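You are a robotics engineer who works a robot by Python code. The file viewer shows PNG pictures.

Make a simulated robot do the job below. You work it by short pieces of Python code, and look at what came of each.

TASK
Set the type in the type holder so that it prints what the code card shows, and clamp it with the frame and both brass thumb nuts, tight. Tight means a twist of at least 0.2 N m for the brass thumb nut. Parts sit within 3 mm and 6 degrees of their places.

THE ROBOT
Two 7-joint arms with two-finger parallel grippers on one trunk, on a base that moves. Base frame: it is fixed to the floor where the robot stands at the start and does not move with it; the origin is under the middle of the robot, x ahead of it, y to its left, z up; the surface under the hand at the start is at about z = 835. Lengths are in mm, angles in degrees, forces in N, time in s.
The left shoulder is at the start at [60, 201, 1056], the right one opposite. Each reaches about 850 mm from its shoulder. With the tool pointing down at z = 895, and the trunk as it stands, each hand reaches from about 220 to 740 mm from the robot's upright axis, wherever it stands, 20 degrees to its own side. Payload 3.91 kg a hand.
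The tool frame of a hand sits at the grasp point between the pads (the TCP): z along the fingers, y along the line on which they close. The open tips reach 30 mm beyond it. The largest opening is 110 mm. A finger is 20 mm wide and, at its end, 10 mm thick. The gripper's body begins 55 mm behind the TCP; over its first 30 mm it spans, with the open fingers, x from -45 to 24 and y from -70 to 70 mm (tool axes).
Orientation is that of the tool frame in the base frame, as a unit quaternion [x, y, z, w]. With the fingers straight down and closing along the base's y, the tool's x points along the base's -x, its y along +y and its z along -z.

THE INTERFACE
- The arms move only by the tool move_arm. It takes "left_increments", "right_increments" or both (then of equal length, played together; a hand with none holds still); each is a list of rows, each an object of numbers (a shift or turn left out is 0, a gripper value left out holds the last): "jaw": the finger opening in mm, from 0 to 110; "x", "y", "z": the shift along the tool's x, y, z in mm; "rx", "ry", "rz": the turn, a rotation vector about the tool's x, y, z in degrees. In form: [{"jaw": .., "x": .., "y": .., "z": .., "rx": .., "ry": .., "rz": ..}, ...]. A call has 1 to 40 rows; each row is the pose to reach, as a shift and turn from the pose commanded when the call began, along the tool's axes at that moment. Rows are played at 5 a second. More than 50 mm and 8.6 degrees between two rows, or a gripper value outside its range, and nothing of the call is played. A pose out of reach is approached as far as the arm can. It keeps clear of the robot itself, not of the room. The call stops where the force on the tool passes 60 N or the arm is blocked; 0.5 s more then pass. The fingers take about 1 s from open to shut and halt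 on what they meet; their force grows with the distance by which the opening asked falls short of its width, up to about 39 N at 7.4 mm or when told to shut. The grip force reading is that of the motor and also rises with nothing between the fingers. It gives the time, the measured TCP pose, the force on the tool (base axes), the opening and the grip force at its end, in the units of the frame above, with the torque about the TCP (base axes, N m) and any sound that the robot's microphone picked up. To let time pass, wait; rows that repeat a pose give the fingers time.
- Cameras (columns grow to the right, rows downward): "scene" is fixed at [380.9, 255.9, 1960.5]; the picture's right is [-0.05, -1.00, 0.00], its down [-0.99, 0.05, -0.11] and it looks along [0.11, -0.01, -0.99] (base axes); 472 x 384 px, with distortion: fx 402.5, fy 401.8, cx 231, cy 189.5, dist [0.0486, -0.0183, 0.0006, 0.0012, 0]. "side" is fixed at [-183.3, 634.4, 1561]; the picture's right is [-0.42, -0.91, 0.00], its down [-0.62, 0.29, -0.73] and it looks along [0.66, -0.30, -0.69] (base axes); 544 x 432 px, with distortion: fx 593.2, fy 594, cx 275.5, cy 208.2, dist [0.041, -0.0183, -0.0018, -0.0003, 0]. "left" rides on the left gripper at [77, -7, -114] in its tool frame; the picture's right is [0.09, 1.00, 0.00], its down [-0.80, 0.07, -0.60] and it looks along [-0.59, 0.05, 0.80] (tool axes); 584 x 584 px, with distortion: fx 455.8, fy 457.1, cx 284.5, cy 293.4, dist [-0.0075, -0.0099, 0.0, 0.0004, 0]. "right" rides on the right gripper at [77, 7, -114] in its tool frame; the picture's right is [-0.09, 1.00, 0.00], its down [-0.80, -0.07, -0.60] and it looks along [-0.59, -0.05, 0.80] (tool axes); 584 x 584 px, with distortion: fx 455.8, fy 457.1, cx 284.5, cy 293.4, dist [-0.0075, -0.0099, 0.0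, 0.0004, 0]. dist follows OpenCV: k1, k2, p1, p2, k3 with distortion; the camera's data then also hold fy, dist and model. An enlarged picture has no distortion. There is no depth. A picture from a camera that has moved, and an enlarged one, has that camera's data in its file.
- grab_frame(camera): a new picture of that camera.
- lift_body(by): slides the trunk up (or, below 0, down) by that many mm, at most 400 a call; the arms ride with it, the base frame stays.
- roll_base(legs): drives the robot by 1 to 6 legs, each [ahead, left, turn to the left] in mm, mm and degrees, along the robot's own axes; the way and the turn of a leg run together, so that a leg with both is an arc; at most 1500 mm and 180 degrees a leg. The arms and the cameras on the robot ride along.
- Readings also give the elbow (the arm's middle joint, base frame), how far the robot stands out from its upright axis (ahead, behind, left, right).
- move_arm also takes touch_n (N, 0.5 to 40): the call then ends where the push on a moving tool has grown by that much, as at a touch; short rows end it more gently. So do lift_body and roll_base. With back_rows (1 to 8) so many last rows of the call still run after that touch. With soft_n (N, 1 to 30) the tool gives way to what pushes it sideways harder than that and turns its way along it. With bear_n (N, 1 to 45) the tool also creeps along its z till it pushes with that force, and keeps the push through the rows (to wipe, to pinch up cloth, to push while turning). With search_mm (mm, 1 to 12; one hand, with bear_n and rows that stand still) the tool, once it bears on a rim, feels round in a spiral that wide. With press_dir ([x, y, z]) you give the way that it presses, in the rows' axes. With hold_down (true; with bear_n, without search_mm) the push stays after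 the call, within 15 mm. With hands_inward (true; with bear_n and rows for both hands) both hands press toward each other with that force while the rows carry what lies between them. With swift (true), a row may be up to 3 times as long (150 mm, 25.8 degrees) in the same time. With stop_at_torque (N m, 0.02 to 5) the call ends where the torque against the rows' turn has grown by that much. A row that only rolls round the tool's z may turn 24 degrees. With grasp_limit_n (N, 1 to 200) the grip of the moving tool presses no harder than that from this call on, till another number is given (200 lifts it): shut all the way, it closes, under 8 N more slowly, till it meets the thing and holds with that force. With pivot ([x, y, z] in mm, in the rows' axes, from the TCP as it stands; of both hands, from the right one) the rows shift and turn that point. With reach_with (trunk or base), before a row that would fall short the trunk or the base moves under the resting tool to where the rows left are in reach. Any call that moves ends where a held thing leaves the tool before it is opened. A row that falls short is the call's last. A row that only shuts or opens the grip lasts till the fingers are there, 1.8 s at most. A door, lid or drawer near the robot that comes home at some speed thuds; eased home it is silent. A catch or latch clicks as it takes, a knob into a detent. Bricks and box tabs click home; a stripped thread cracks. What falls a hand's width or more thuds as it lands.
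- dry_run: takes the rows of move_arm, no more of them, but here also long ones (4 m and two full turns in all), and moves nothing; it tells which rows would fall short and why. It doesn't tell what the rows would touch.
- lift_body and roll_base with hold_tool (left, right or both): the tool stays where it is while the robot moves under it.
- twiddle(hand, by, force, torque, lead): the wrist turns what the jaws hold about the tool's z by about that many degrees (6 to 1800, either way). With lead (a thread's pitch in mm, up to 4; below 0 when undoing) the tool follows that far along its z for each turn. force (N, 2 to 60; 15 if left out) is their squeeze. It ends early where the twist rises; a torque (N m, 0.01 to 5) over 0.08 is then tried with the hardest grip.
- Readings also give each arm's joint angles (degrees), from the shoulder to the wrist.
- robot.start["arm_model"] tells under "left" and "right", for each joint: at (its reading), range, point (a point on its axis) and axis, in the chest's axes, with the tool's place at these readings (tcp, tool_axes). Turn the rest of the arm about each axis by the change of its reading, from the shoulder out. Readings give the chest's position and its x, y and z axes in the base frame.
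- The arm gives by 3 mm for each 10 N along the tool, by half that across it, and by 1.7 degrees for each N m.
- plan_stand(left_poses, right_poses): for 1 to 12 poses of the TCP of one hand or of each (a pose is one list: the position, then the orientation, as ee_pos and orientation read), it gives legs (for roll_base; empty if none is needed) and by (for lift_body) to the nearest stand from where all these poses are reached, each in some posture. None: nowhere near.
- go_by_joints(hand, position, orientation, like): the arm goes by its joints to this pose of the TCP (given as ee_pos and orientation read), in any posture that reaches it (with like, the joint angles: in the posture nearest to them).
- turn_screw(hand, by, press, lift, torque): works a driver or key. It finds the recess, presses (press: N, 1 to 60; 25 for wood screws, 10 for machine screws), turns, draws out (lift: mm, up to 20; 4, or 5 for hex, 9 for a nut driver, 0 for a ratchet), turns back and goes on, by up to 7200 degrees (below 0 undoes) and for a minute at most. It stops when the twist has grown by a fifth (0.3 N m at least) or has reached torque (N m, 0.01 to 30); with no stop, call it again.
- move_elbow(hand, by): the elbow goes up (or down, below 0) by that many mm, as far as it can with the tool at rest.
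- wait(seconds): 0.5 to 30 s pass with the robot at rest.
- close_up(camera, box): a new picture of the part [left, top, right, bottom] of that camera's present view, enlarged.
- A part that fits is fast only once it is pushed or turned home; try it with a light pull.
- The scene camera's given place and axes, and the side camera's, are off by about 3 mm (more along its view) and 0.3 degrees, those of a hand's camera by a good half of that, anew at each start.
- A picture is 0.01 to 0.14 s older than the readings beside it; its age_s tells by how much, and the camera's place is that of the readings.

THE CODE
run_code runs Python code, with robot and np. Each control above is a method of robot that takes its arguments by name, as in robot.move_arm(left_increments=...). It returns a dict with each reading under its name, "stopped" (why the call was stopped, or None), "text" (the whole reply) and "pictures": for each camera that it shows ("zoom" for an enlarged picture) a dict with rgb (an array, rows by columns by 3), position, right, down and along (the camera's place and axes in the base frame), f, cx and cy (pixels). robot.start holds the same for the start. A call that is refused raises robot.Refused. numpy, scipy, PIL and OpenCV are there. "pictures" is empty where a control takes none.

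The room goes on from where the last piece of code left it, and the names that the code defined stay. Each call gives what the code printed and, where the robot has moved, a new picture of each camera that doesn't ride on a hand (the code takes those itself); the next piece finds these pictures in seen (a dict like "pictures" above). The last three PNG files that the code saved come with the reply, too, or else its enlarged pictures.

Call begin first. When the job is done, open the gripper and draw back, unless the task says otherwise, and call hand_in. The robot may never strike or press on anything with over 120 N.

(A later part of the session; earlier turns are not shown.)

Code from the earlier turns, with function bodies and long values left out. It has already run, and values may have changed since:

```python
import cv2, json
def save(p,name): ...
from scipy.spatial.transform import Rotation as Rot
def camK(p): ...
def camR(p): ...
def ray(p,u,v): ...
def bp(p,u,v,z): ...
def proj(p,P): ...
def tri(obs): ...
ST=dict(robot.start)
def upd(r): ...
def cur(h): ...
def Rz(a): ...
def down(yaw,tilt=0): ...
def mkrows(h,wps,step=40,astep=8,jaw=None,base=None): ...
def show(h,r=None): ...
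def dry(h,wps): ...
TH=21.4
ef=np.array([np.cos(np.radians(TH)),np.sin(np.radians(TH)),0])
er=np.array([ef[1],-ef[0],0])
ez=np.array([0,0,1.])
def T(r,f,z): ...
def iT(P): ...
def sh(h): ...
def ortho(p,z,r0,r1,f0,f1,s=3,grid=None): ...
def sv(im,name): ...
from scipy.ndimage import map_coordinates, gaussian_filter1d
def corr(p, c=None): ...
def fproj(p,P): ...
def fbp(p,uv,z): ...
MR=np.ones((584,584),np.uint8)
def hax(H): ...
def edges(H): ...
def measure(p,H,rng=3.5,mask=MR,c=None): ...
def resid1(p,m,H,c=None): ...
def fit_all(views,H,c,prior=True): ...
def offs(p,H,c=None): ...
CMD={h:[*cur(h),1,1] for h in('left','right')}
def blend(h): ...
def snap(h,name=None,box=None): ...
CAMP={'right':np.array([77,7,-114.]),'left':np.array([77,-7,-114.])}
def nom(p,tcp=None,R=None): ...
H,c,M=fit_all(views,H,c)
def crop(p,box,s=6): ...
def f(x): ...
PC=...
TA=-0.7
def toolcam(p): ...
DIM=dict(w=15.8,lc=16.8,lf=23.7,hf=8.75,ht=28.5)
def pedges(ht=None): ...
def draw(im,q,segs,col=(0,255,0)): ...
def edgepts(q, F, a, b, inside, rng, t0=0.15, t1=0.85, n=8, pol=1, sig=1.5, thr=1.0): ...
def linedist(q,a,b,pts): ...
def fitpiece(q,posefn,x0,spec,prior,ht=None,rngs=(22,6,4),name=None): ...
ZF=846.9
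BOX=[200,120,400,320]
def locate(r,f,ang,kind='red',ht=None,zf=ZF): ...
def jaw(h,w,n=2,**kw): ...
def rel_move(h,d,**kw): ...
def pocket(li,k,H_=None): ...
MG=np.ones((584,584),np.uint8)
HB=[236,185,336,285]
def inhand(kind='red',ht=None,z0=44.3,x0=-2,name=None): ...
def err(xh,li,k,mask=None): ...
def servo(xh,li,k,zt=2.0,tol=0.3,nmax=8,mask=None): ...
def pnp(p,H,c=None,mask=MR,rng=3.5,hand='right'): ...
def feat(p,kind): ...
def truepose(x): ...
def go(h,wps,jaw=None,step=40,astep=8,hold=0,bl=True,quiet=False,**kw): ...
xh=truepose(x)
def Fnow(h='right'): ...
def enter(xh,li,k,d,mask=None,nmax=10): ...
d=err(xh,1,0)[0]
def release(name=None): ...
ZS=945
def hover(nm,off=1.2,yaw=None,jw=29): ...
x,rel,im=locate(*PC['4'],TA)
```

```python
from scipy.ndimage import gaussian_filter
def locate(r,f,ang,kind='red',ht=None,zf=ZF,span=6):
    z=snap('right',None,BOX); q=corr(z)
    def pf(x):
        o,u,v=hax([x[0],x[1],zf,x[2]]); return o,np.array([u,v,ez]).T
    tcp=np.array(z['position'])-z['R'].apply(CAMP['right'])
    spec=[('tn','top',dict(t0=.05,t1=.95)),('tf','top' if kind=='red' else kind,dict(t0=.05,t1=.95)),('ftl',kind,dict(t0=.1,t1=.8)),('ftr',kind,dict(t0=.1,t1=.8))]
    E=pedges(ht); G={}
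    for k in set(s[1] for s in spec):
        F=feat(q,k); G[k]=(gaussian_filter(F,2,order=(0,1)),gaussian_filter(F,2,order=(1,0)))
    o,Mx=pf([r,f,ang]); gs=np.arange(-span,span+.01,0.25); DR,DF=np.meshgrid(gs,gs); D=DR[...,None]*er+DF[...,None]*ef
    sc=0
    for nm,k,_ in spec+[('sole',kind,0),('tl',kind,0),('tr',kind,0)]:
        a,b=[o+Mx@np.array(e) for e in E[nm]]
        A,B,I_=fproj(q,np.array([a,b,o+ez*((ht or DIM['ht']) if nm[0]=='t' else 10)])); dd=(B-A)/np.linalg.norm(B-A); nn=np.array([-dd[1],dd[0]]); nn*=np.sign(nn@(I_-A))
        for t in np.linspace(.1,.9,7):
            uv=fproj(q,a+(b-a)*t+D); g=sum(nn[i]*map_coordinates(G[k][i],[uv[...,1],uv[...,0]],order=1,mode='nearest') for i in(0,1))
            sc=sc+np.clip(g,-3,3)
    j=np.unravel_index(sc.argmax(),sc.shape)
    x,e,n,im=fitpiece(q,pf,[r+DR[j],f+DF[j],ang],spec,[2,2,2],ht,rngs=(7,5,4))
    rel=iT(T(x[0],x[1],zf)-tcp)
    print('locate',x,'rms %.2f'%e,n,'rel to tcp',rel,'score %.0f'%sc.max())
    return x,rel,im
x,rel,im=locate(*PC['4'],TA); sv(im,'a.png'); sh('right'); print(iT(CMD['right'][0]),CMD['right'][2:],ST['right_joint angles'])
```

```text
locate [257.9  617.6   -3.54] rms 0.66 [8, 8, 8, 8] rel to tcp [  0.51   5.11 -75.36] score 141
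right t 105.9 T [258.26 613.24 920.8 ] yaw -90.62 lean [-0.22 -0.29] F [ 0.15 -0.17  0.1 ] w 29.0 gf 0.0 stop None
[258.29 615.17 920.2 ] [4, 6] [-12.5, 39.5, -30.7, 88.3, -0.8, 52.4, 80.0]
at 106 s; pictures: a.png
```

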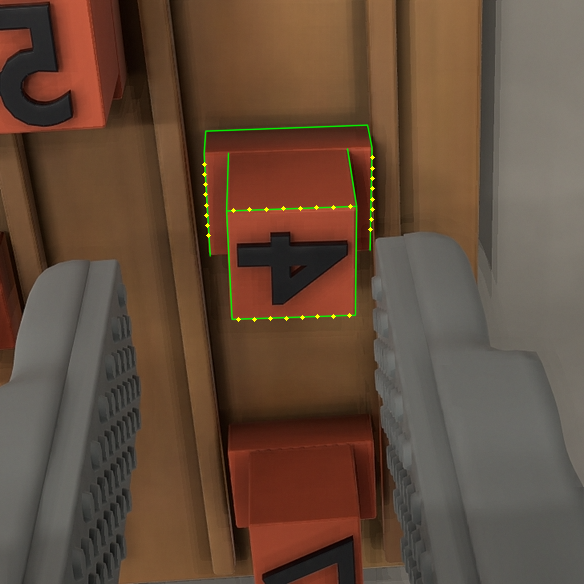

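```python
FILLED={(1,0)}
_measure0=measure
def measure(p,H,rng=3.5,mask=MR,c=None):
    m=_measure0(p,H,rng,mask,c)
    if len(m)==0: return m
    idx=m[:,0].astype(int)//10
    keep=[((i//9)+1,i%9) not in FILLED for i in idx]
    return m[keep]
def align_pick(nm,x,rel,off=1.0,kind='red',ht=None,base_yaw=-90):
    R=down(TH+base_yaw+(x[2] if base_yaw==-90 else x[2]-90))
    tgt=CMD['right'][0]+T(rel[0],rel[1],0)+R.apply([off,0.2,0])
    go('right',[(tgt,R)],bl=False,hold=1)
def descend_grip(zg=891.5,zrel=None):
    c0=iT(CMD['right'][0])
    r=go('right',[(T(c0[0],c0[1],zg),None)],touch_n=5,step=8,bl=True,hold=1)
    assert not r['stopped']
    jaw('right',0,grasp_limit_n=25); sh('right')
    assert 15<ST['right_gripper_width']<17.5
    rel_move('right',(0,0,10),step=5,bl=False)
    c0=iT(CMD['right'][0]); go('right',[(T(c0[0],c0[1],ZS),None)])
def pick(nm,off=1.0,hov=True):
    if hov: hover(nm)
    x,rel,im=locate(*PC[nm],TA)
    align_pick(nm,x,rel,off)
    if max(abs(rel[0]-off),abs(rel[1]))>1.5:
        x,rel,im=locate(x[0],x[1],x[2],span=3); align_pick(nm,x,rel,off)
    descend_grip()
    return im
def place(li,k,kind='red',ht=None,xh=None,tag=''):
    pk=pocket(li,k); R=down(TH-90+H[3]); P=pk+R.apply([2.3,0,0]); P[2]=0
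    go('right',[(P+ez*ZS,R),(P+ez*920,None)],hold=1)
    im=None
    if xh is None:
        x,im,z=inhand(kind,ht); xh=truepose(x)
        assert abs(x[2]-44.8)<3 and abs(x[1]-0.3)<0.6
    d=servo(xh,li,k,zt=2.0,tol=0.5,nmax=4)
    d=enter(xh,li,k,d)
    assert d[2]<-1.3
    for i in range(3):
        F=Fnow()
        rel_move('right',(-d[0]*0.5+0.1*F[0]*(abs(F[0])>2),-d[1]*0.5+0.1*F[1]*(abs(F[1])>2),-11.5-d[2]),step=1.5,touch_n=5,bl=False,quiet=True); d=err(xh,li,k)[0]
        if d[2]<-8.5: break
    assert d[2]<-8.5
    FILLED.add((li,k))
    p=release()
    return im,p['rgb']
def sheet(ims,name,s=400):
    sv(np.hstack([cv2.resize(i,(s,s),interpolation=cv2.INTER_AREA) for i in ims if i is not None]),name)
i1=pick('4',hov=False); i2,i3=place(1,1); sheet([i1,i2,i3],'a.png')
```

```text
locate [257.9  617.59  -3.57] rms 0.66 [8, 8, 8, 8] rel to tcp [  0.5    5.11 -75.36] score 140
locate [256.66 616.66  -3.68] rms 0.23 [8, 8, 8, 8] rel to tcp [  0.16  -0.72 -75.2 ] score 147
right t 110.9 T [258.12 618.35 890.1 ] yaw -93.58 lean [ 0.03 -0.25] F [-0.68 -1.45  0.2 ] w 16.1 gf 22.5 stop None
inhand [-1.38  0.28 44.23  0.  ] rms 0.11 [10, 3, 3]
  err [-0.1   0.5   9.64] yaw 0.03 fit 0.050 91 F [ 1.11  0.64 -0.5 ]
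  err [-0.75 -0.46  2.71] yaw 0.02 fit 0.055 85 F [ 0.41 -0.59 -0.8 ]
  err [ 0.12 -0.76  2.75] yaw 0.05 fit 0.048 85 F [-0.05 -0.41  0.4 ]
  err [0.18 0.14 2.08] yaw 0.02 fit 0.050 85 F [ 0.13 -0.48 -0.8 ]
  err [ 0.68  0.5  -0.81] yaw 0.00 fit 0.049 85 F [ 0.79 -1.81  0.5 ]
  err [ 0.63  0.28 -0.1 ] yaw 0.01 fit 0.053 85 F [ 0.33  0.84 -0.7 ]
  err [ 0.06  0.87 -0.47] yaw 0.02 fit 0.056 85 F [ 0.71 -0.39  0.7 ]
  err [ 0.13  0.33 -0.51] yaw 0.02 fit 0.055 85 F [2.07 1.44 1.7 ]
  err [-0.19 -0.66 -0.35] yaw 0.06 fit 0.051 85 F [0.78 0.34 0.8 ]
  err [ 0.28 -0.8  -0.17] yaw 0.05 fit 0.053 85 F [-0.13  0.48  0.4 ]
  err [ 0.76  0.28 -2.23] yaw 0.03 fit 0.053 85 F [0.26 0.11 0.6 ]
  err [ 0.47  0.28 -9.85] yaw 0.08 fit 0.050 83 F [ 1.37  1.29 -1.  ]
at 129 s; pictures: scene, side, a.png
```

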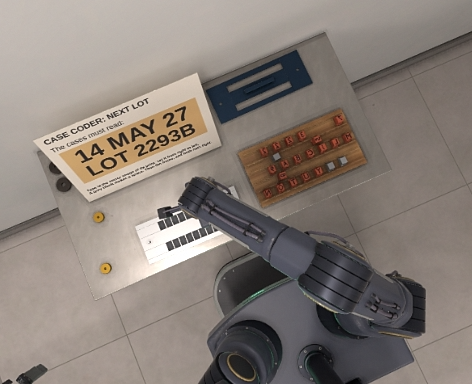

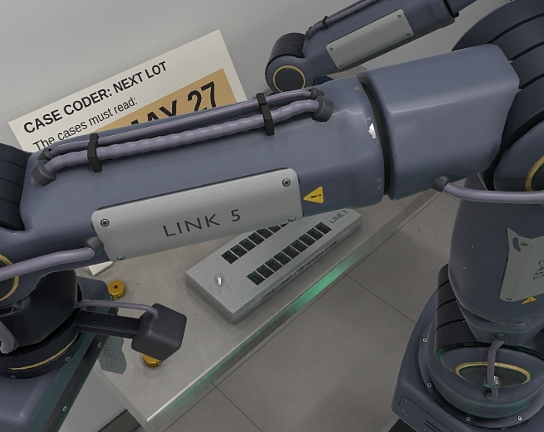

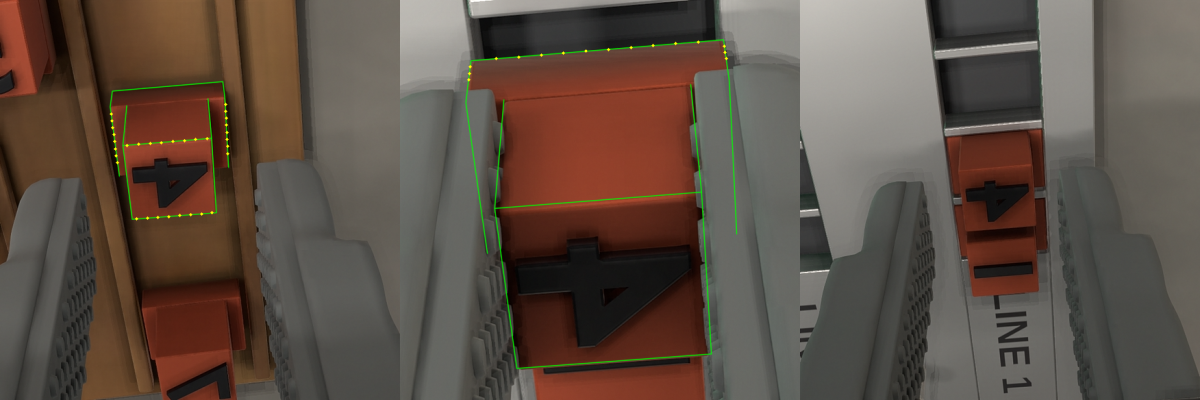

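```python
def truepose(x):
    return np.array([x[0]-0.46*2.5+0.2,x[1]-0.15,x[2]+2.5])
i1=pick('L'); i2,i3=place(2,0); sheet([i1,i2,i3],'a.png')
hover('bX',yaw=3)
z=snap('right','b.png',BOX); sh('right')
```

```text
locate [269.47 560.64  -0.55] rms 0.21 [8, 8, 8, 8] rel to tcp [ -1.52   0.88 -74.44] score 136
locate [270.46 561.76  -0.58] rms 0.19 [8, 8, 8, 8] rel to tcp [  1.81   0.53 -73.9 ] score 138
right t 136.6 T [268.75 563.27 892.1 ] yaw -90.62 lean [ 0.03 -0.25] F [-0.16 -0.69  0.3 ] w 16.1 gf 23.2 stop None
inhand [-2.21  0.45 46.57 -0.  ] rms 0.38 [10, 3, 3]
  err [-0.75 -1.72  6.91] yaw 0.02 fit 0.038 50 F [ 0.47 -0.72 -0.3 ]
  err [0.21 0.34 1.48] yaw 0.04 fit 0.038 47 F [ 0.21 -0.83  0.  ]
  err [-0.19 -0.08 -0.39] yaw 0.03 fit 0.042 47 F [ 0.13  0.6  -0.3 ]
  err [ 0.14  0.5  -1.42] yaw 0.06 fit 0.044 47 F [ 0.62 -1.43  0.3 ]
  err [ 0.21 -0.07 -9.57] yaw 0.03 fit 0.045 45 F [ 0.85  1.06 -1.  ]
right t 152.6 T [108.67 588.63 922.8 ] yaw 2.84 lean [-0.02 -0.11] F [0.13 0.06 0.2 ] w 28.9 gf 0.1 stop None
at 153 s; pictures: scene, side, a.png, b.png
```

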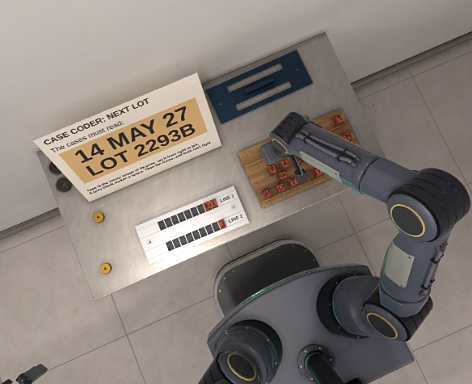

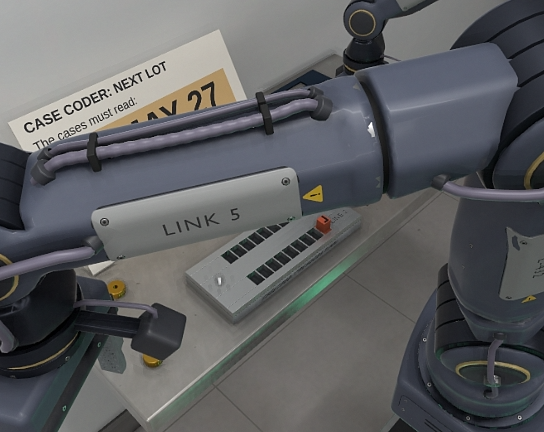

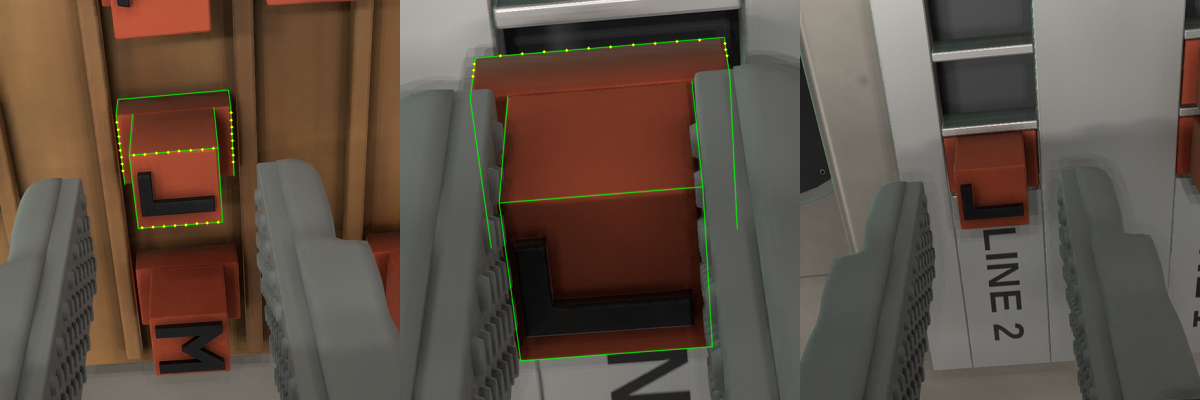

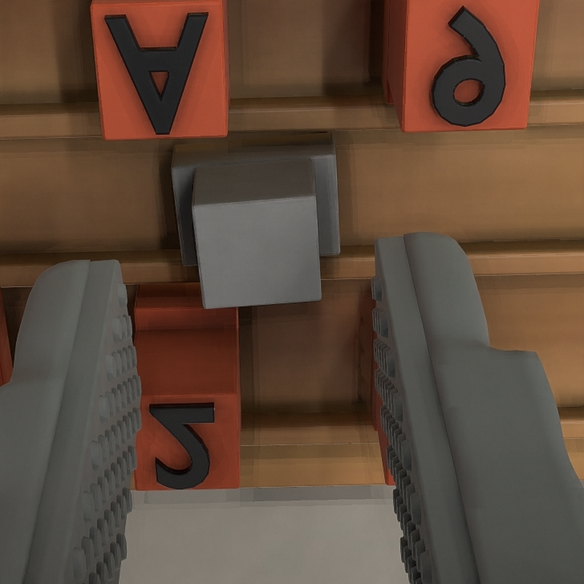

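```python
ims=[]
for ht in(21,23,25):
    x,rel,im=locate(*PC['bX'],93,kind='grey',ht=ht); ims.append(im[100:350,130:380])
sheet(ims,'a.png')
```

```text
locate [107.01 591.8   92.67] rms 0.49 [8, 8, 8, 8] rel to tcp [ -0.81   2.83 -77.79] score 127
locate [107.05 590.86  92.62] rms 0.31 [8, 8, 8, 8] rel to tcp [ -0.77   1.89 -77.79] score 119
locate [107.09 589.92  92.58] rms 0.54 [8, 8, 8, 8] rel to tcp [ -0.74   0.95 -77.79] score 125
at 153 s; pictures: a.png
```

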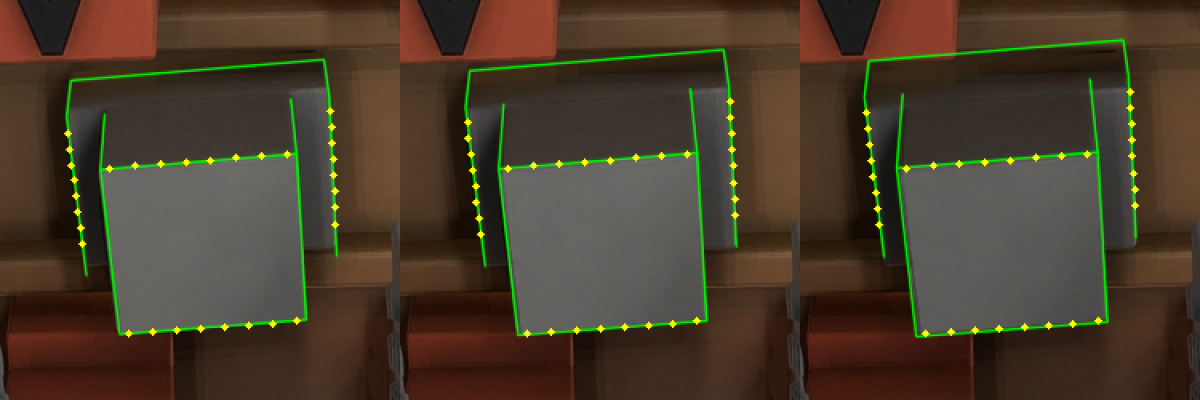

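```python
HTB=23.3
x,rel,im=locate(*PC['bX'],93,kind='grey',ht=HTB)
align_pick('bX',x,rel,1.0,base_yaw=0)
x,rel,im=locate(x[0],x[1],x[2],kind='grey',ht=HTB,span=3)
align_pick('bX',x,rel,1.0,base_yaw=0)
descend_grip(889)
go('right',[(T(60,590,ZS),down(TH-90))],hold=1)
xb,im2,z=inhand('grey',HTB,z0=42.3,name='a.png')
p=snap('right','b.png')
```

```text
locate [107.06 590.72  92.64] rms 0.33 [8, 8, 8, 8] rel to tcp [ -0.77   1.75 -77.79] score 120
locate [106.82 590.07  92.6 ] rms 0.51 [8, 8, 8, 8] rel to tcp [  0.8    1.94 -78.  ] score 117
right t 156.6 T [104.75 591.24 891.8 ] yaw 2.37 lean [0.13 0.09] F [ 0.28 -0.65  0.  ] w 15.9 gf 22.3 stop None
inhand [ 0.11  0.3  37.38  0.  ] rms 0.87 [2, 2, 2]
at 161 s; pictures: scene, side, a.png, b.png
```

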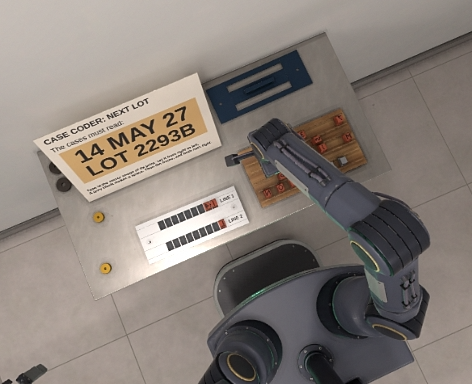

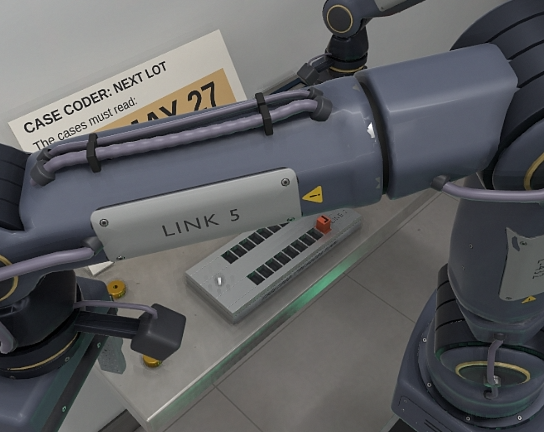

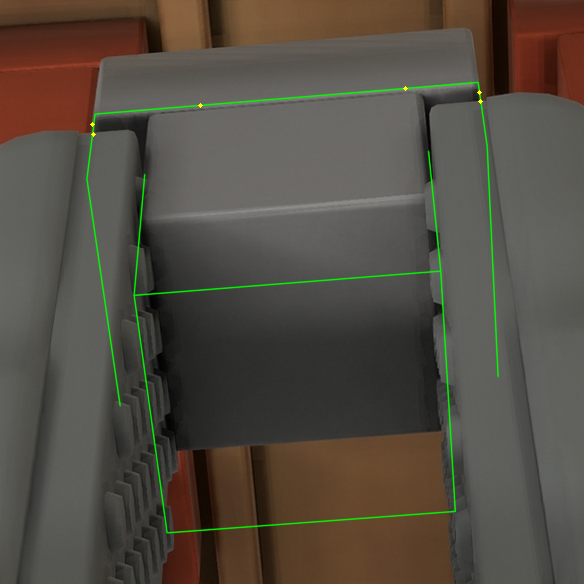

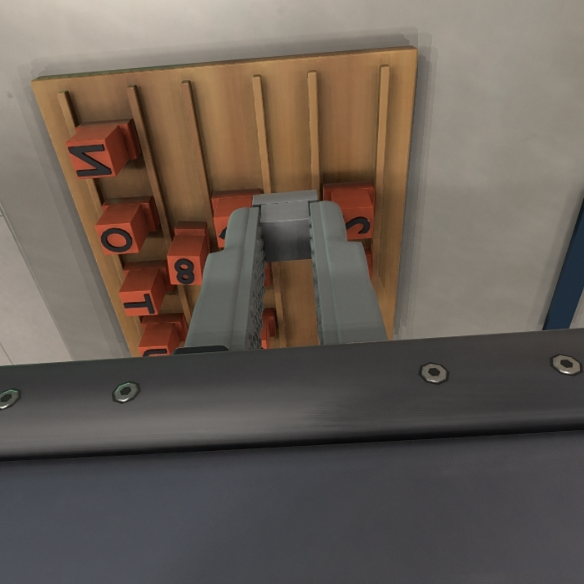

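```python
HB=[236,175,336,275]
def inhand(kind='red',ht=None,z0=44.5,x0=-1.2,name=None):
    z=snap('right',None,HB); q=toolcam(z)
    def pf(x):
        Mx=Rot.from_euler('y',x[3],degrees=True).as_matrix()@np.diag([-1,1,-1.])
        return np.array(x[:3]),Mx
    spec=[('sole',kind,dict(t0=.1,t1=.9,n=10)),('fl',kind,dict(t0=.15,t1=.45,n=3)),('fr',kind,dict(t0=.15,t1=.45,n=3))]
    x,e,n,im=fitpiece(q,pf,[x0,0.3,z0,0],spec,[3,1,1.5,.01],ht,rngs=(50,14,8,6),name=name)
    print('inhand',x,'rms %.2f'%e,n); assert n[0]>=8
    return x,im,z
xb,im2,z=inhand('grey',HTB,x0=0)
go('right',[(T(40,590,ZS),None)],hold=1)
xb2,im3,z=inhand('grey',HTB,x0=0)
sheet([im2,im3],'a.png',584)
```

```text
inhand [ 0.61  0.32 44.57 -0.  ] rms 0.17 [10, 3, 3]
inhand [ 0.56  0.32 44.69 -0.  ] rms 0.10 [10, 3, 3]
at 162 s; pictures: scene, side, a.png
```

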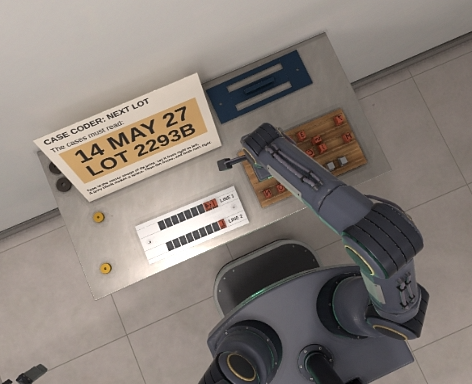

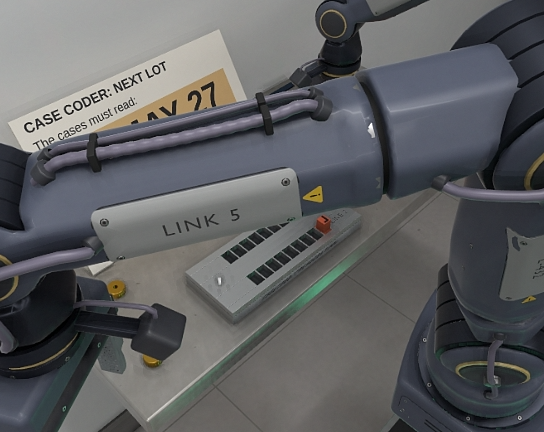

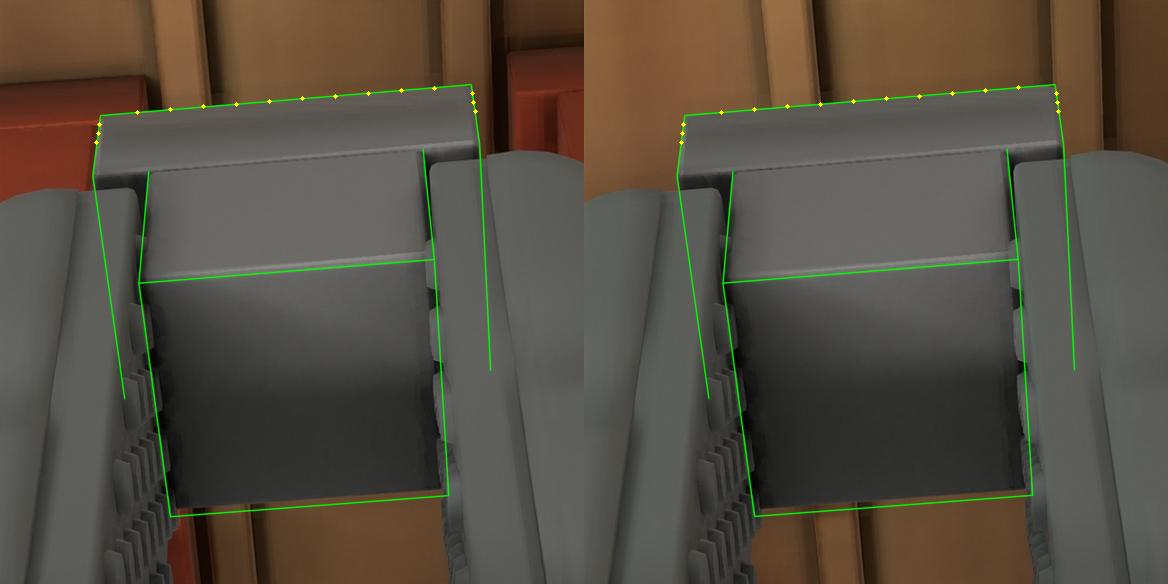

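```python
MG[184:210,246:326]=0
i2,i3=place(1,2,xh=truepose(xb2))
hover('O',off=2.5)
x,rel,im=locate(*PC['O'],TA)
p=snap('right',None,[170,100,410,340])
sheet([i3,im,p['rgb']],'a.png')
```

```text
err [-3.   -2.87 10.64] yaw -0.05 fit 0.051 86 F [ 0.28  0.43 -0.6 ]
  err [0.44 0.62 1.73] yaw -0.09 fit 0.050 81 F [-0.2  -0.78 -0.5 ]
  err [0.48 0.77 1.54] yaw -0.06 fit 0.053 80 F [-0.96 -0.27 -0.1 ]
  err [-0.63  0.68  1.82] yaw -0.08 fit 0.051 82 F [-0.13  0.48  0.7 ]
  err [-0.61 -0.31  1.82] yaw -0.07 fit 0.051 82 F [ 0.22  1.1  -0.2 ]
  err [ 0.09  0.43 -0.52] yaw -0.06 fit 0.050 81 F [ 0.55 -1.07 -0.5 ]
  err [ 0.09  0.43 -0.5 ] yaw -0.05 fit 0.053 81 F [-0.17 -2.08  1.  ]
  err [-0.23  0.86 -0.12] yaw -0.07 fit 0.054 81 F [ 0.23 -1.6   0.6 ]
  err [ 0.14  0.37 -0.09] yaw -0.09 fit 0.050 81 F [ 0.87 -0.24 -0.3 ]
  err [ 0.14  0.09 -3.2 ] yaw -0.06 fit 0.056 81 F [-0.31 -0.52  1.1 ]
  err [ 0.16 -0.14 -9.37] yaw -0.02 fit 0.051 80 F [2.54 0.72 2.4 ]
locate [ 80.81 507.    -0.62] rms 0.59 [8, 8, 8, 8] rel to tcp [  3.36   3.48 -72.89] score 142
at 177 s; pictures: scene, side, a.png
```

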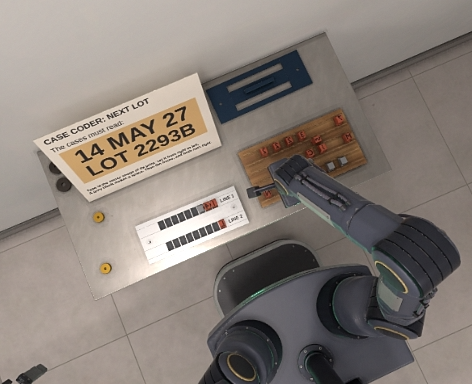

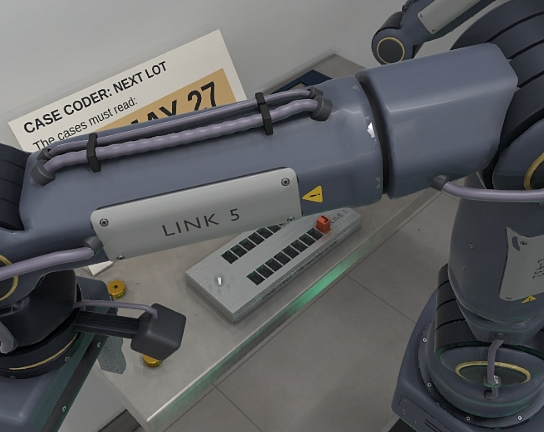

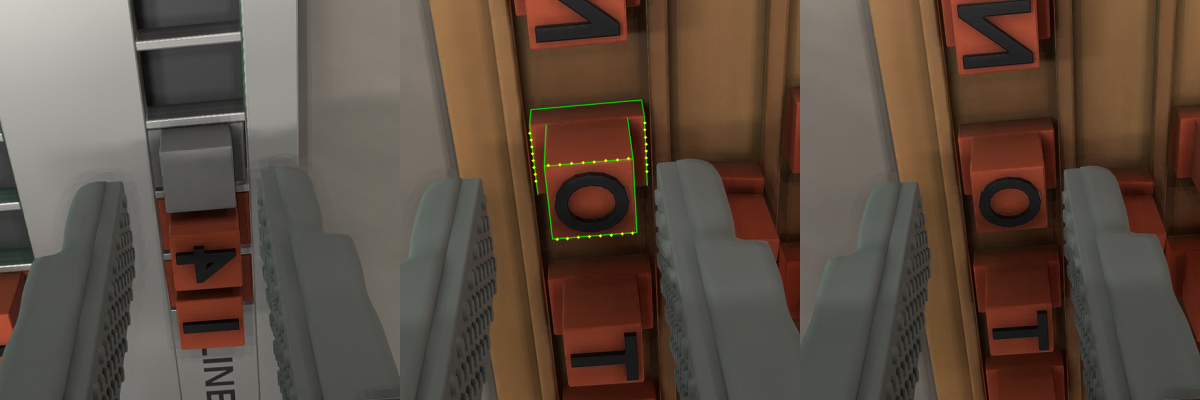

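```python
def truepose(x):
    return np.array([x[0]-0.46*2.5+0.2,x[1]-0.03,x[2]+2.5])
def place(li,k,kind='red',ht=None,xh=None,tag=''):
    pk=pocket(li,k); R=down(TH-90+H[3])
    P=pk+R.apply([2.3 if xh is None else -xh[0],0,0]); P[2]=0
    go('right',[(P+ez*ZS,R),(P+ez*921,None)],hold=1)
    im=None
    if xh is None:
        x,im,z=inhand(kind,ht,x0=-1.8); xh=truepose(x)
        assert abs(x[2]-44.8)<3.5 and abs(x[1]-0.3)<0.6 and x[0]<1.2
    d=servo(xh,li,k,zt=2.0,tol=0.5,nmax=4)
    d=enter(xh,li,k,d)
    assert d[2]<-1.3
    for i in range(3):
        F=Fnow()
        rel_move('right',(-d[0]*0.5+0.1*F[0]*(abs(F[0])>2),-d[1]*0.5+0.1*F[1]*(abs(F[1])>2),-11.5-d[2]),step=1.5,touch_n=5,bl=False,quiet=True); d=err(xh,li,k)[0]
        if d[2]<-8.5: break
    assert d[2]<-8.5
    FILLED.add((li,k))
    p=release()
    return im,p['rgb']
i1=pick('O',off=2.0,hov=False); i2,i3=place(2,1); sheet([i1,i2,i3],'a.png')
i1=pick('M'); i2,i3=place(1,3); sheet([i1,i2,i3],'b.png')
```

```text
locate [ 80.81 507.    -0.63] rms 0.60 [8, 8, 8, 8] rel to tcp [  3.36   3.49 -72.89] score 143
locate [ 79.06 509.32  -0.63] rms 0.37 [8, 8, 8, 8] rel to tcp [  2.19  -0.97 -73.9 ] score 140
right t 180.7 T [ 78.3  509.77 891.3 ] yaw -90.62 lean [-0.35 -0.1 ] F [ 0.06 -0.13  0.3 ] w 16.0 gf 22.1 stop None
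inhand [-1.68  0.31 46.62  0.  ] rms 0.20 [10, 3, 3]
  err [-2.65 -0.28  7.63] yaw -0.00 fit 0.038 49 F [-0.18 -0.47 -0.4 ]
  err [ 0.21 -0.24  3.94] yaw -0.03 fit 0.036 46 F [ 0.46  0.36 -0.3 ]
  err [0.27 0.47 1.51] yaw -0.03 fit 0.038 47 F [-0.11  0.26 -0.5 ]
  err [ 0.8   0.99 -0.27] yaw -0.00 fit 0.033 46 F [-0.88 -1.16 -0.6 ]
  err [ 1.03  0.12 -0.43] yaw -0.00 fit 0.043 46 F [ 0.02 -0.22  1.1 ]
  err [ 0.64 -0.48 -0.35] yaw 0.02 fit 0.043 46 F [0.59 0.41 0.8 ]
  err [ 0.6  -0.06 -0.82] yaw 0.03 fit 0.042 46 F [-0.01 -0.85  1.  ]
  err [ 0.09  0.11 -1.81] yaw 0.04 fit 0.044 46 F [ 2.72 -0.74  1.2 ]
  err [ 0.18  0.51 -9.66] yaw 0.04 fit 0.042 45 F [ 0.59  0.41 -0.4 ]
locate [310.36 559.49  -0.76] rms 0.54 [5, 8, 8, 8] rel to tcp [  1.07  -0.41 -74.87] score 113
right t 201.8 T [308.89 560.43 891.8 ] yaw -90.62 lean [0.13 0.22] F [-0.26  0.43 -0.7 ] w 15.8 gf 22.4 stop None
inhand [ 0.71  0.35 46.02  0.  ] rms 0.27 [10, 3, 3]
  err [-6.32  2.88  8.69] yaw 0.06 fit 0.056 85 F [-0.48 -0.13 -0.5 ]
Traceback (most recent call last):
  File "code39", line 24, in <module>
    i1=pick('M'); i2,i3=place(1,3); sheet([i1,i2,i3],'b.png')
                        ~~~~~^^^^^
  File "code39", line 12, in place
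    d=servo(xh,li,k,zt=2.0,tol=0.5,nmax=4)
  File "code25", line 11, in servo
    assert n>=12 and e<0.2 and np.abs(d[:2]).max()<5
           ^^^^^^^^^^^^^^^^^^^^^^^^^^^^^^^^^^^^^^^^^
AssertionError
at 206 s; pictures: scene, side, a.png
```

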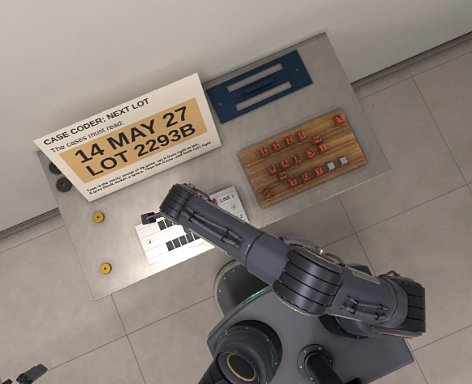

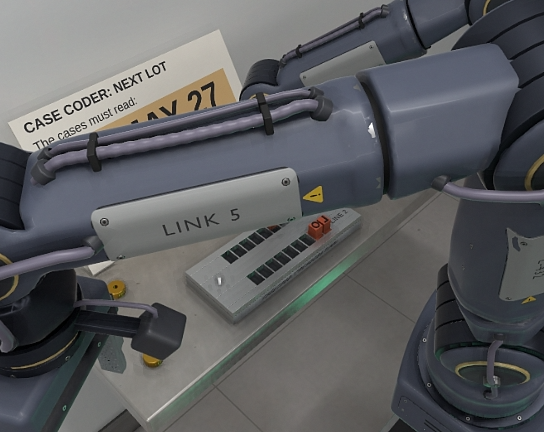

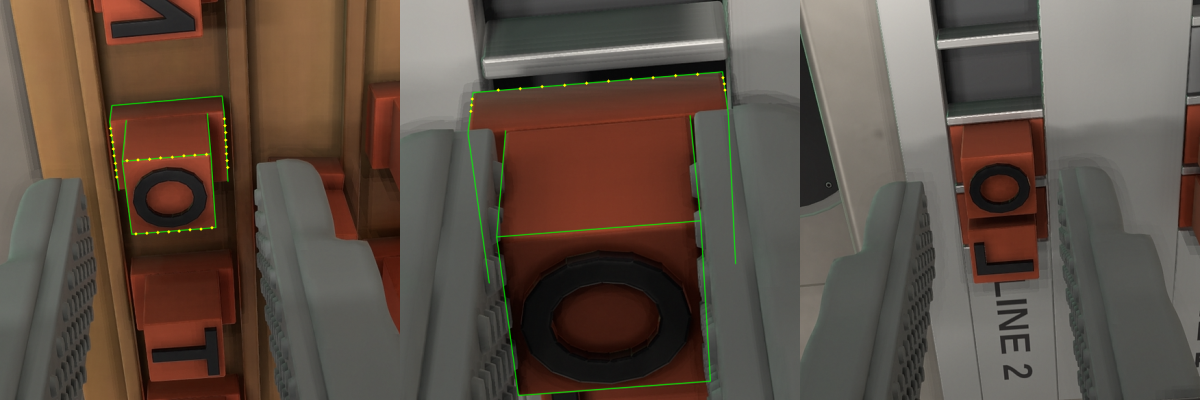

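```python
def servo(xh,li,k,zt=2.0,tol=0.3,nmax=8,mask=None):
    for i in range(nmax):
        d,yaw,e,n=err(xh,li,k,mask)
        assert n>=12 and e<0.2 and np.abs(d[:2]).max()<8
        if np.abs(d[:2]).max()<tol and d[2]<zt+1.2: return d
        g=1.0 if np.abs(d[:2]).max()>1 else 0.8
        dz=zt-d[2] if abs(zt-d[2])>0.8 else 0
        if np.abs(d[:2]).max()>3.5: dz=max(dz,0)
        Rn=Rz(-yaw)*CMD['right'][1] if abs(yaw)>0.3 else None
        go('right',[(CMD['right'][0]+T(-d[0]*g,-d[1]*g,dz),Rn)],step=6,bl=False,hold=1)
    return err(xh,li,k,mask)[0]
def place(li,k,kind='red',ht=None,xh=None,move=True):
    pk=pocket(li,k); R=down(TH-90+H[3])
    P=pk+R.apply([2.3 if xh is None else -xh[0],0,0]); P[2]=0
    if move: go('right',[(P+ez*ZS,R),(P+ez*922,None)],hold=2)
    im=None
    if xh is None:
        x,im,z=inhand(kind,ht,x0=-1.2); xh=truepose(x)
        assert abs(x[2]-44.8)<3.5 and abs(x[1]-0.3)<0.6 and x[0]<1.2
    d=servo(xh,li,k,zt=2.0,tol=0.5,nmax=5)
    d=enter(xh,li,k,d)
    assert d[2]<-1.3
    for i in range(3):
        F=Fnow()
        rel_move('right',(-d[0]*0.5+0.1*F[0]*(abs(F[0])>2),-d[1]*0.5+0.1*F[1]*(abs(F[1])>2),-11.5-d[2]),step=1.5,touch_n=5,bl=False,quiet=True); d=err(xh,li,k)[0]
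        if d[2]<-8.5: break
    assert d[2]<-8.5
    FILLED.add((li,k))
    p=release()
    return im,p['rgb']
x,im,z=inhand(); p=snap('right'); sheet([i1,im,p['rgb']],'a.png')
```

```text
inhand [ 0.72  0.35 46.02  0.  ] rms 0.26 [10, 3, 3]
at 206 s; pictures: a.png
```

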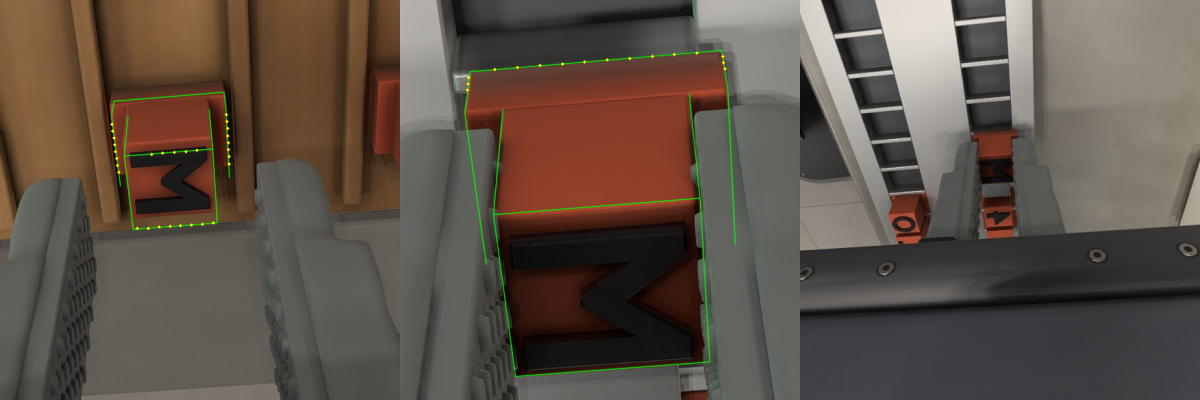

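```python
i2,i3=place(1,3,move=False)
hover('T',off=-5)
x,rel,im=locate(*PC['T'],TA)
sheet([i3,im],'a.png',584)
```

```text
inhand [ 0.71  0.35 46.03  0.  ] rms 0.27 [10, 3, 3]
  err [-6.32  2.88  8.69] yaw 0.06 fit 0.056 85 F [-0.48 -0.13 -0.5 ]
  err [ 1.72 -0.43 10.34] yaw 0.14 fit 0.051 83 F [ 0.76  0.02 -0.6 ]
  err [ 1.24 -0.83  1.67] yaw 0.10 fit 0.053 81 F [-0.11 -0.82 -0.6 ]
  err [-0.2  -0.61  1.5 ] yaw 0.07 fit 0.049 81 F [-0.    0.54 -0.2 ]
  err [-0.12 -0.    1.66] yaw 0.08 fit 0.058 81 F [ 0.55  0.32 -0.4 ]
  err [ 0.35  0.55 -0.76] yaw 0.09 fit 0.059 81 F [-0.5  -0.45  0.2 ]
  err [ 0.25  0.06 -0.54] yaw 0.06 fit 0.057 81 F [ 0.63  0.51 -0.7 ]
  err [-0.37 -0.53  0.03] yaw 0.08 fit 0.058 81 F [0.47 1.75 0.5 ]
  err [-0.4  -0.58  0.09] yaw 0.09 fit 0.060 81 F [-0.02  0.76  0.3 ]
  err [ 0.35 -0.06 -1.92] yaw 0.05 fit 0.050 81 F [0.99 1.44 1.1 ]
  err [ 0.56 -0.05 -9.55] yaw 0.08 fit 0.052 80 F [ 0.67  1.99 -0.3 ]
locate [116.89 506.92  -0.21] rms 0.25 [8, 8, 8, 8] rel to tcp [ -4.88   2.49 -73.71] score 135
at 221 s; pictures: scene, side, a.png
```

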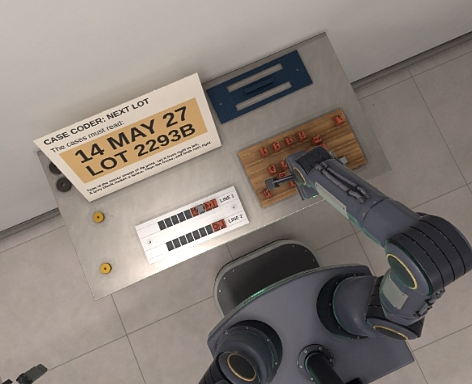

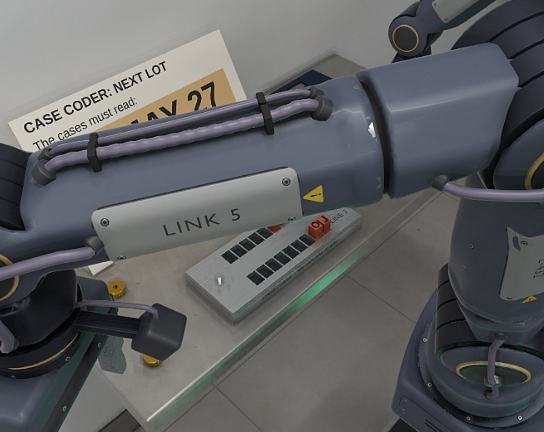

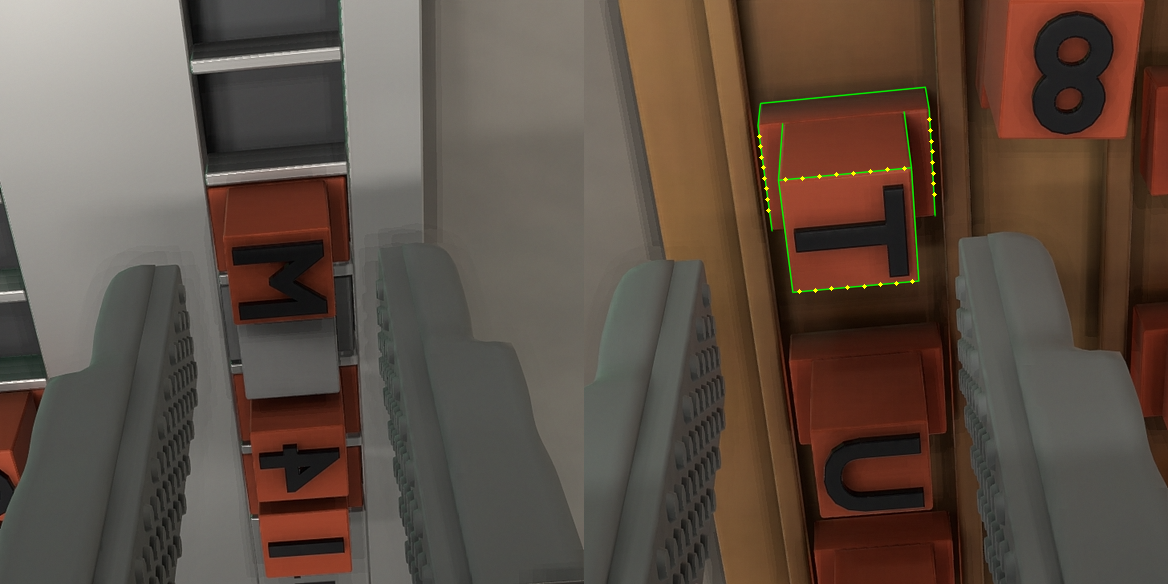

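```python
def shift_piece(nm,off=-6.5,dr=10):
    x,rel,im=locate(*PC[nm],TA); align_pick(nm,x,rel,off)
    x,rel,im=locate(x[0],x[1],x[2],span=3)
    if abs(rel[0]-off)>0.8 or abs(rel[1])>0.8: align_pick(nm,x,rel,off)
    c0=iT(CMD['right'][0])
    r=go('right',[(T(c0[0],c0[1],891),None)],touch_n=3,step=5,hold=1); assert not r['stopped']
    p1=snap('right',None,[170,100,410,340])
    jaw('right',0,grasp_limit_n=25); sh('right')
    rel_move('right',(0,0,2.5),bl=False)
    r=rel_move('right',(dr,dr*np.sin(np.radians(TA)),0),step=3,touch_n=4,bl=False)
    r=rel_move('right',(0,0,-5),step=1,touch_n=3,bl=False,quiet=True); sh('right')
    jaw('right',29)
    rel_move('right',(0,0,29),step=10,bl=False)
    PC[nm]=(PC[nm][0]+dr,PC[nm][1])
    rel_move('right',(off-1,0,0),hold=1)
    x,rel,im=locate(*PC[nm],TA)
    return p1['rgb'],im
a,b=shift_piece('T'); sheet([a,b],'a.png',584)
```

```text
locate [116.89 506.92  -0.2 ] rms 0.24 [8, 8, 8, 8] rel to tcp [ -4.88   2.49 -73.71] score 136
locate [116.61 508.23  -0.67] rms 0.18 [8, 8, 8, 8] rel to tcp [ -6.23  -1.4  -73.4 ] score 136
right t 225.6 T [124.17 510.06 891.4 ] yaw -90.62 lean [-0.22  0.13] F [0.07 0.72 1.9 ] w 15.6 gf 22.8 stop None
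right t 228.7 T [134.09 509.61 891.7 ] yaw -90.62 lean [-0.32  0.06] F [-0.68 -0.38 -0.7 ] w 15.6 gf 22.8 stop stopped in row 4 (right hand): the force on the tool changed by as much as was asked; the commanded pose now lies on the row's line, as far along as the tool got
locate [127.03 508.93  -0.61] rms 0.44 [8, 8, 8, 8] rel to tcp [ -1.16  -0.77 -75.39] score 134
at 231 s; pictures: scene, side, a.png
```

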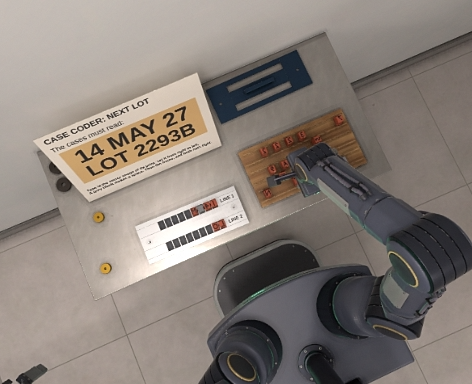

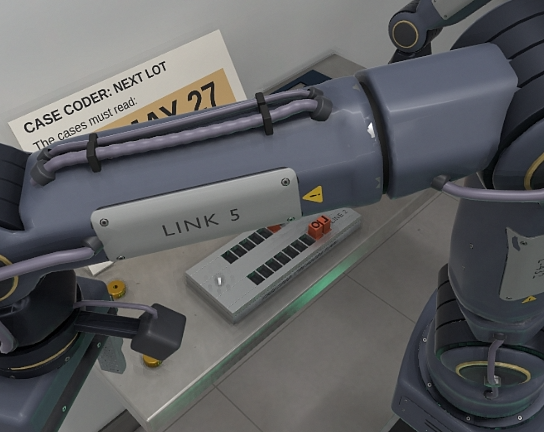

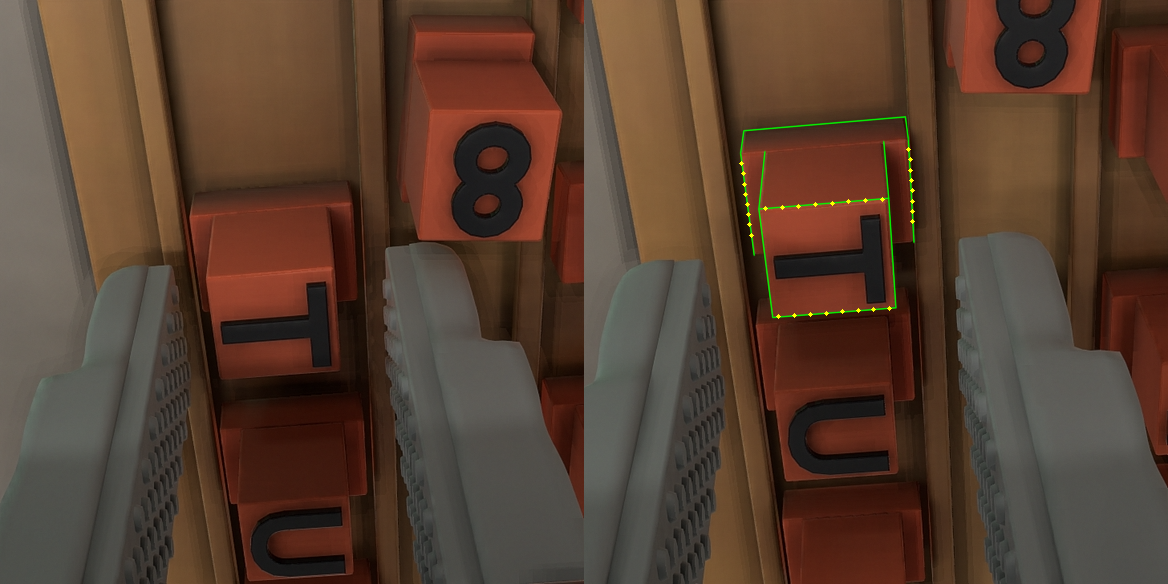

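```python
i1=pick('T',off=1.3,hov=False); i2,i3=place(2,2); sheet([i1,i2,i3],'a.png')
hover('A',off=-6)
a,b=shift_piece('A'); sheet([a,b],'b.png',500)
```

```text
locate [127.03 508.93  -0.58] rms 0.43 [8, 8, 8, 8] rel to tcp [ -1.16  -0.77 -75.39] score 135
locate [127.58 508.55  -0.73] rms 0.79 [8, 8, 8, 8] rel to tcp [  2.05   0.4  -77.  ] score 136
right t 235.5 T [125.65 508.08 890.  ] yaw -90.53 lean [0.25 0.03] F [0.43 0.26 1.5 ] w 15.9 gf 22.9 stop None
inhand [-1.51  0.27 44.76  0.  ] rms 0.14 [10, 3, 3]
  err [ 0.4  -1.21 10.79] yaw 0.02 fit 0.033 48 F [-0.72 -0.47 -0.3 ]
  err [ 0.12 -0.03  2.79] yaw 0.06 fit 0.039 47 F [0.57 0.1  0.1 ]
  err [-0.32  0.39 -0.36] yaw 0.04 fit 0.041 46 F [ 0.21 -0.3   0.  ]
  err [-0.58 -0.01 -0.12] yaw 0.02 fit 0.041 46 F [ 0.48  0.67 -0.4 ]
  err [-0.63 -0.   -0.1 ] yaw 0.04 fit 0.043 46 F [0.75 1.1  1.4 ]
  err [-0.67 -0.14 -0.03] yaw 0.04 fit 0.041 46 F [-0.2  -0.24  0.1 ]
  err [-0.58 -0.09 -0.12] yaw 0.04 fit 0.041 46 F [ 0.11 -0.26  0.3 ]
  err [-0.74  0.03  0.07] yaw 0.06 fit 0.044 46 F [-0.13 -0.6  -0.1 ]
  err [-0.6   0.43 -0.1 ] yaw 0.03 fit 0.040 46 F [-0.6   0.66  0.2 ]
  err [-0.31 -0.53  0.39] yaw 0.03 fit 0.040 46 F [-1.02 -0.14 -0.8 ]
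  err [ 0.73  0.13 -2.18] yaw 0.12 fit 0.044 45 F [-2.31  1.23  1.1 ]
  err [ 0.73  0.42 -9.77] yaw 0.04 fit 0.041 45 F [ 0.1  -0.57 -0.3 ]
locate [117.69 561.98  -0.59] rms 0.19 [8, 8, 8, 8] rel to tcp [ -4.4    3.89 -73.92] score 146
locate [116.52 562.46  -0.47] rms 0.23 [8, 8, 8, 8] rel to tcp [ -5.47  -0.23 -74.6 ] score 146
right t 259.5 T [127.63 564.12 892.  ] yaw -90.46 lean [ 0.03 -0.25] F [-0.08 -1.58  0.  ] w 15.7 gf 22.4 stop None
right t 262.8 T [135.7  563.86 892.8 ] yaw -90.37 lean [ 0.06 -0.09] F [ 0.43  0.26 -0.5 ] w 15.7 gf 22.6 stop stopped in row 5 (right hand): the force on the tool changed by as much as was asked; the commanded pose now lies on the row's line, as far along as the tool got
locate [125.38 562.59  -0.44] rms 0.17 [8, 8, 8, 8] rel to tcp [ -2.58   0.4  -74.25] score 144
at 265 s; pictures: scene, side, a.png, b.png
```

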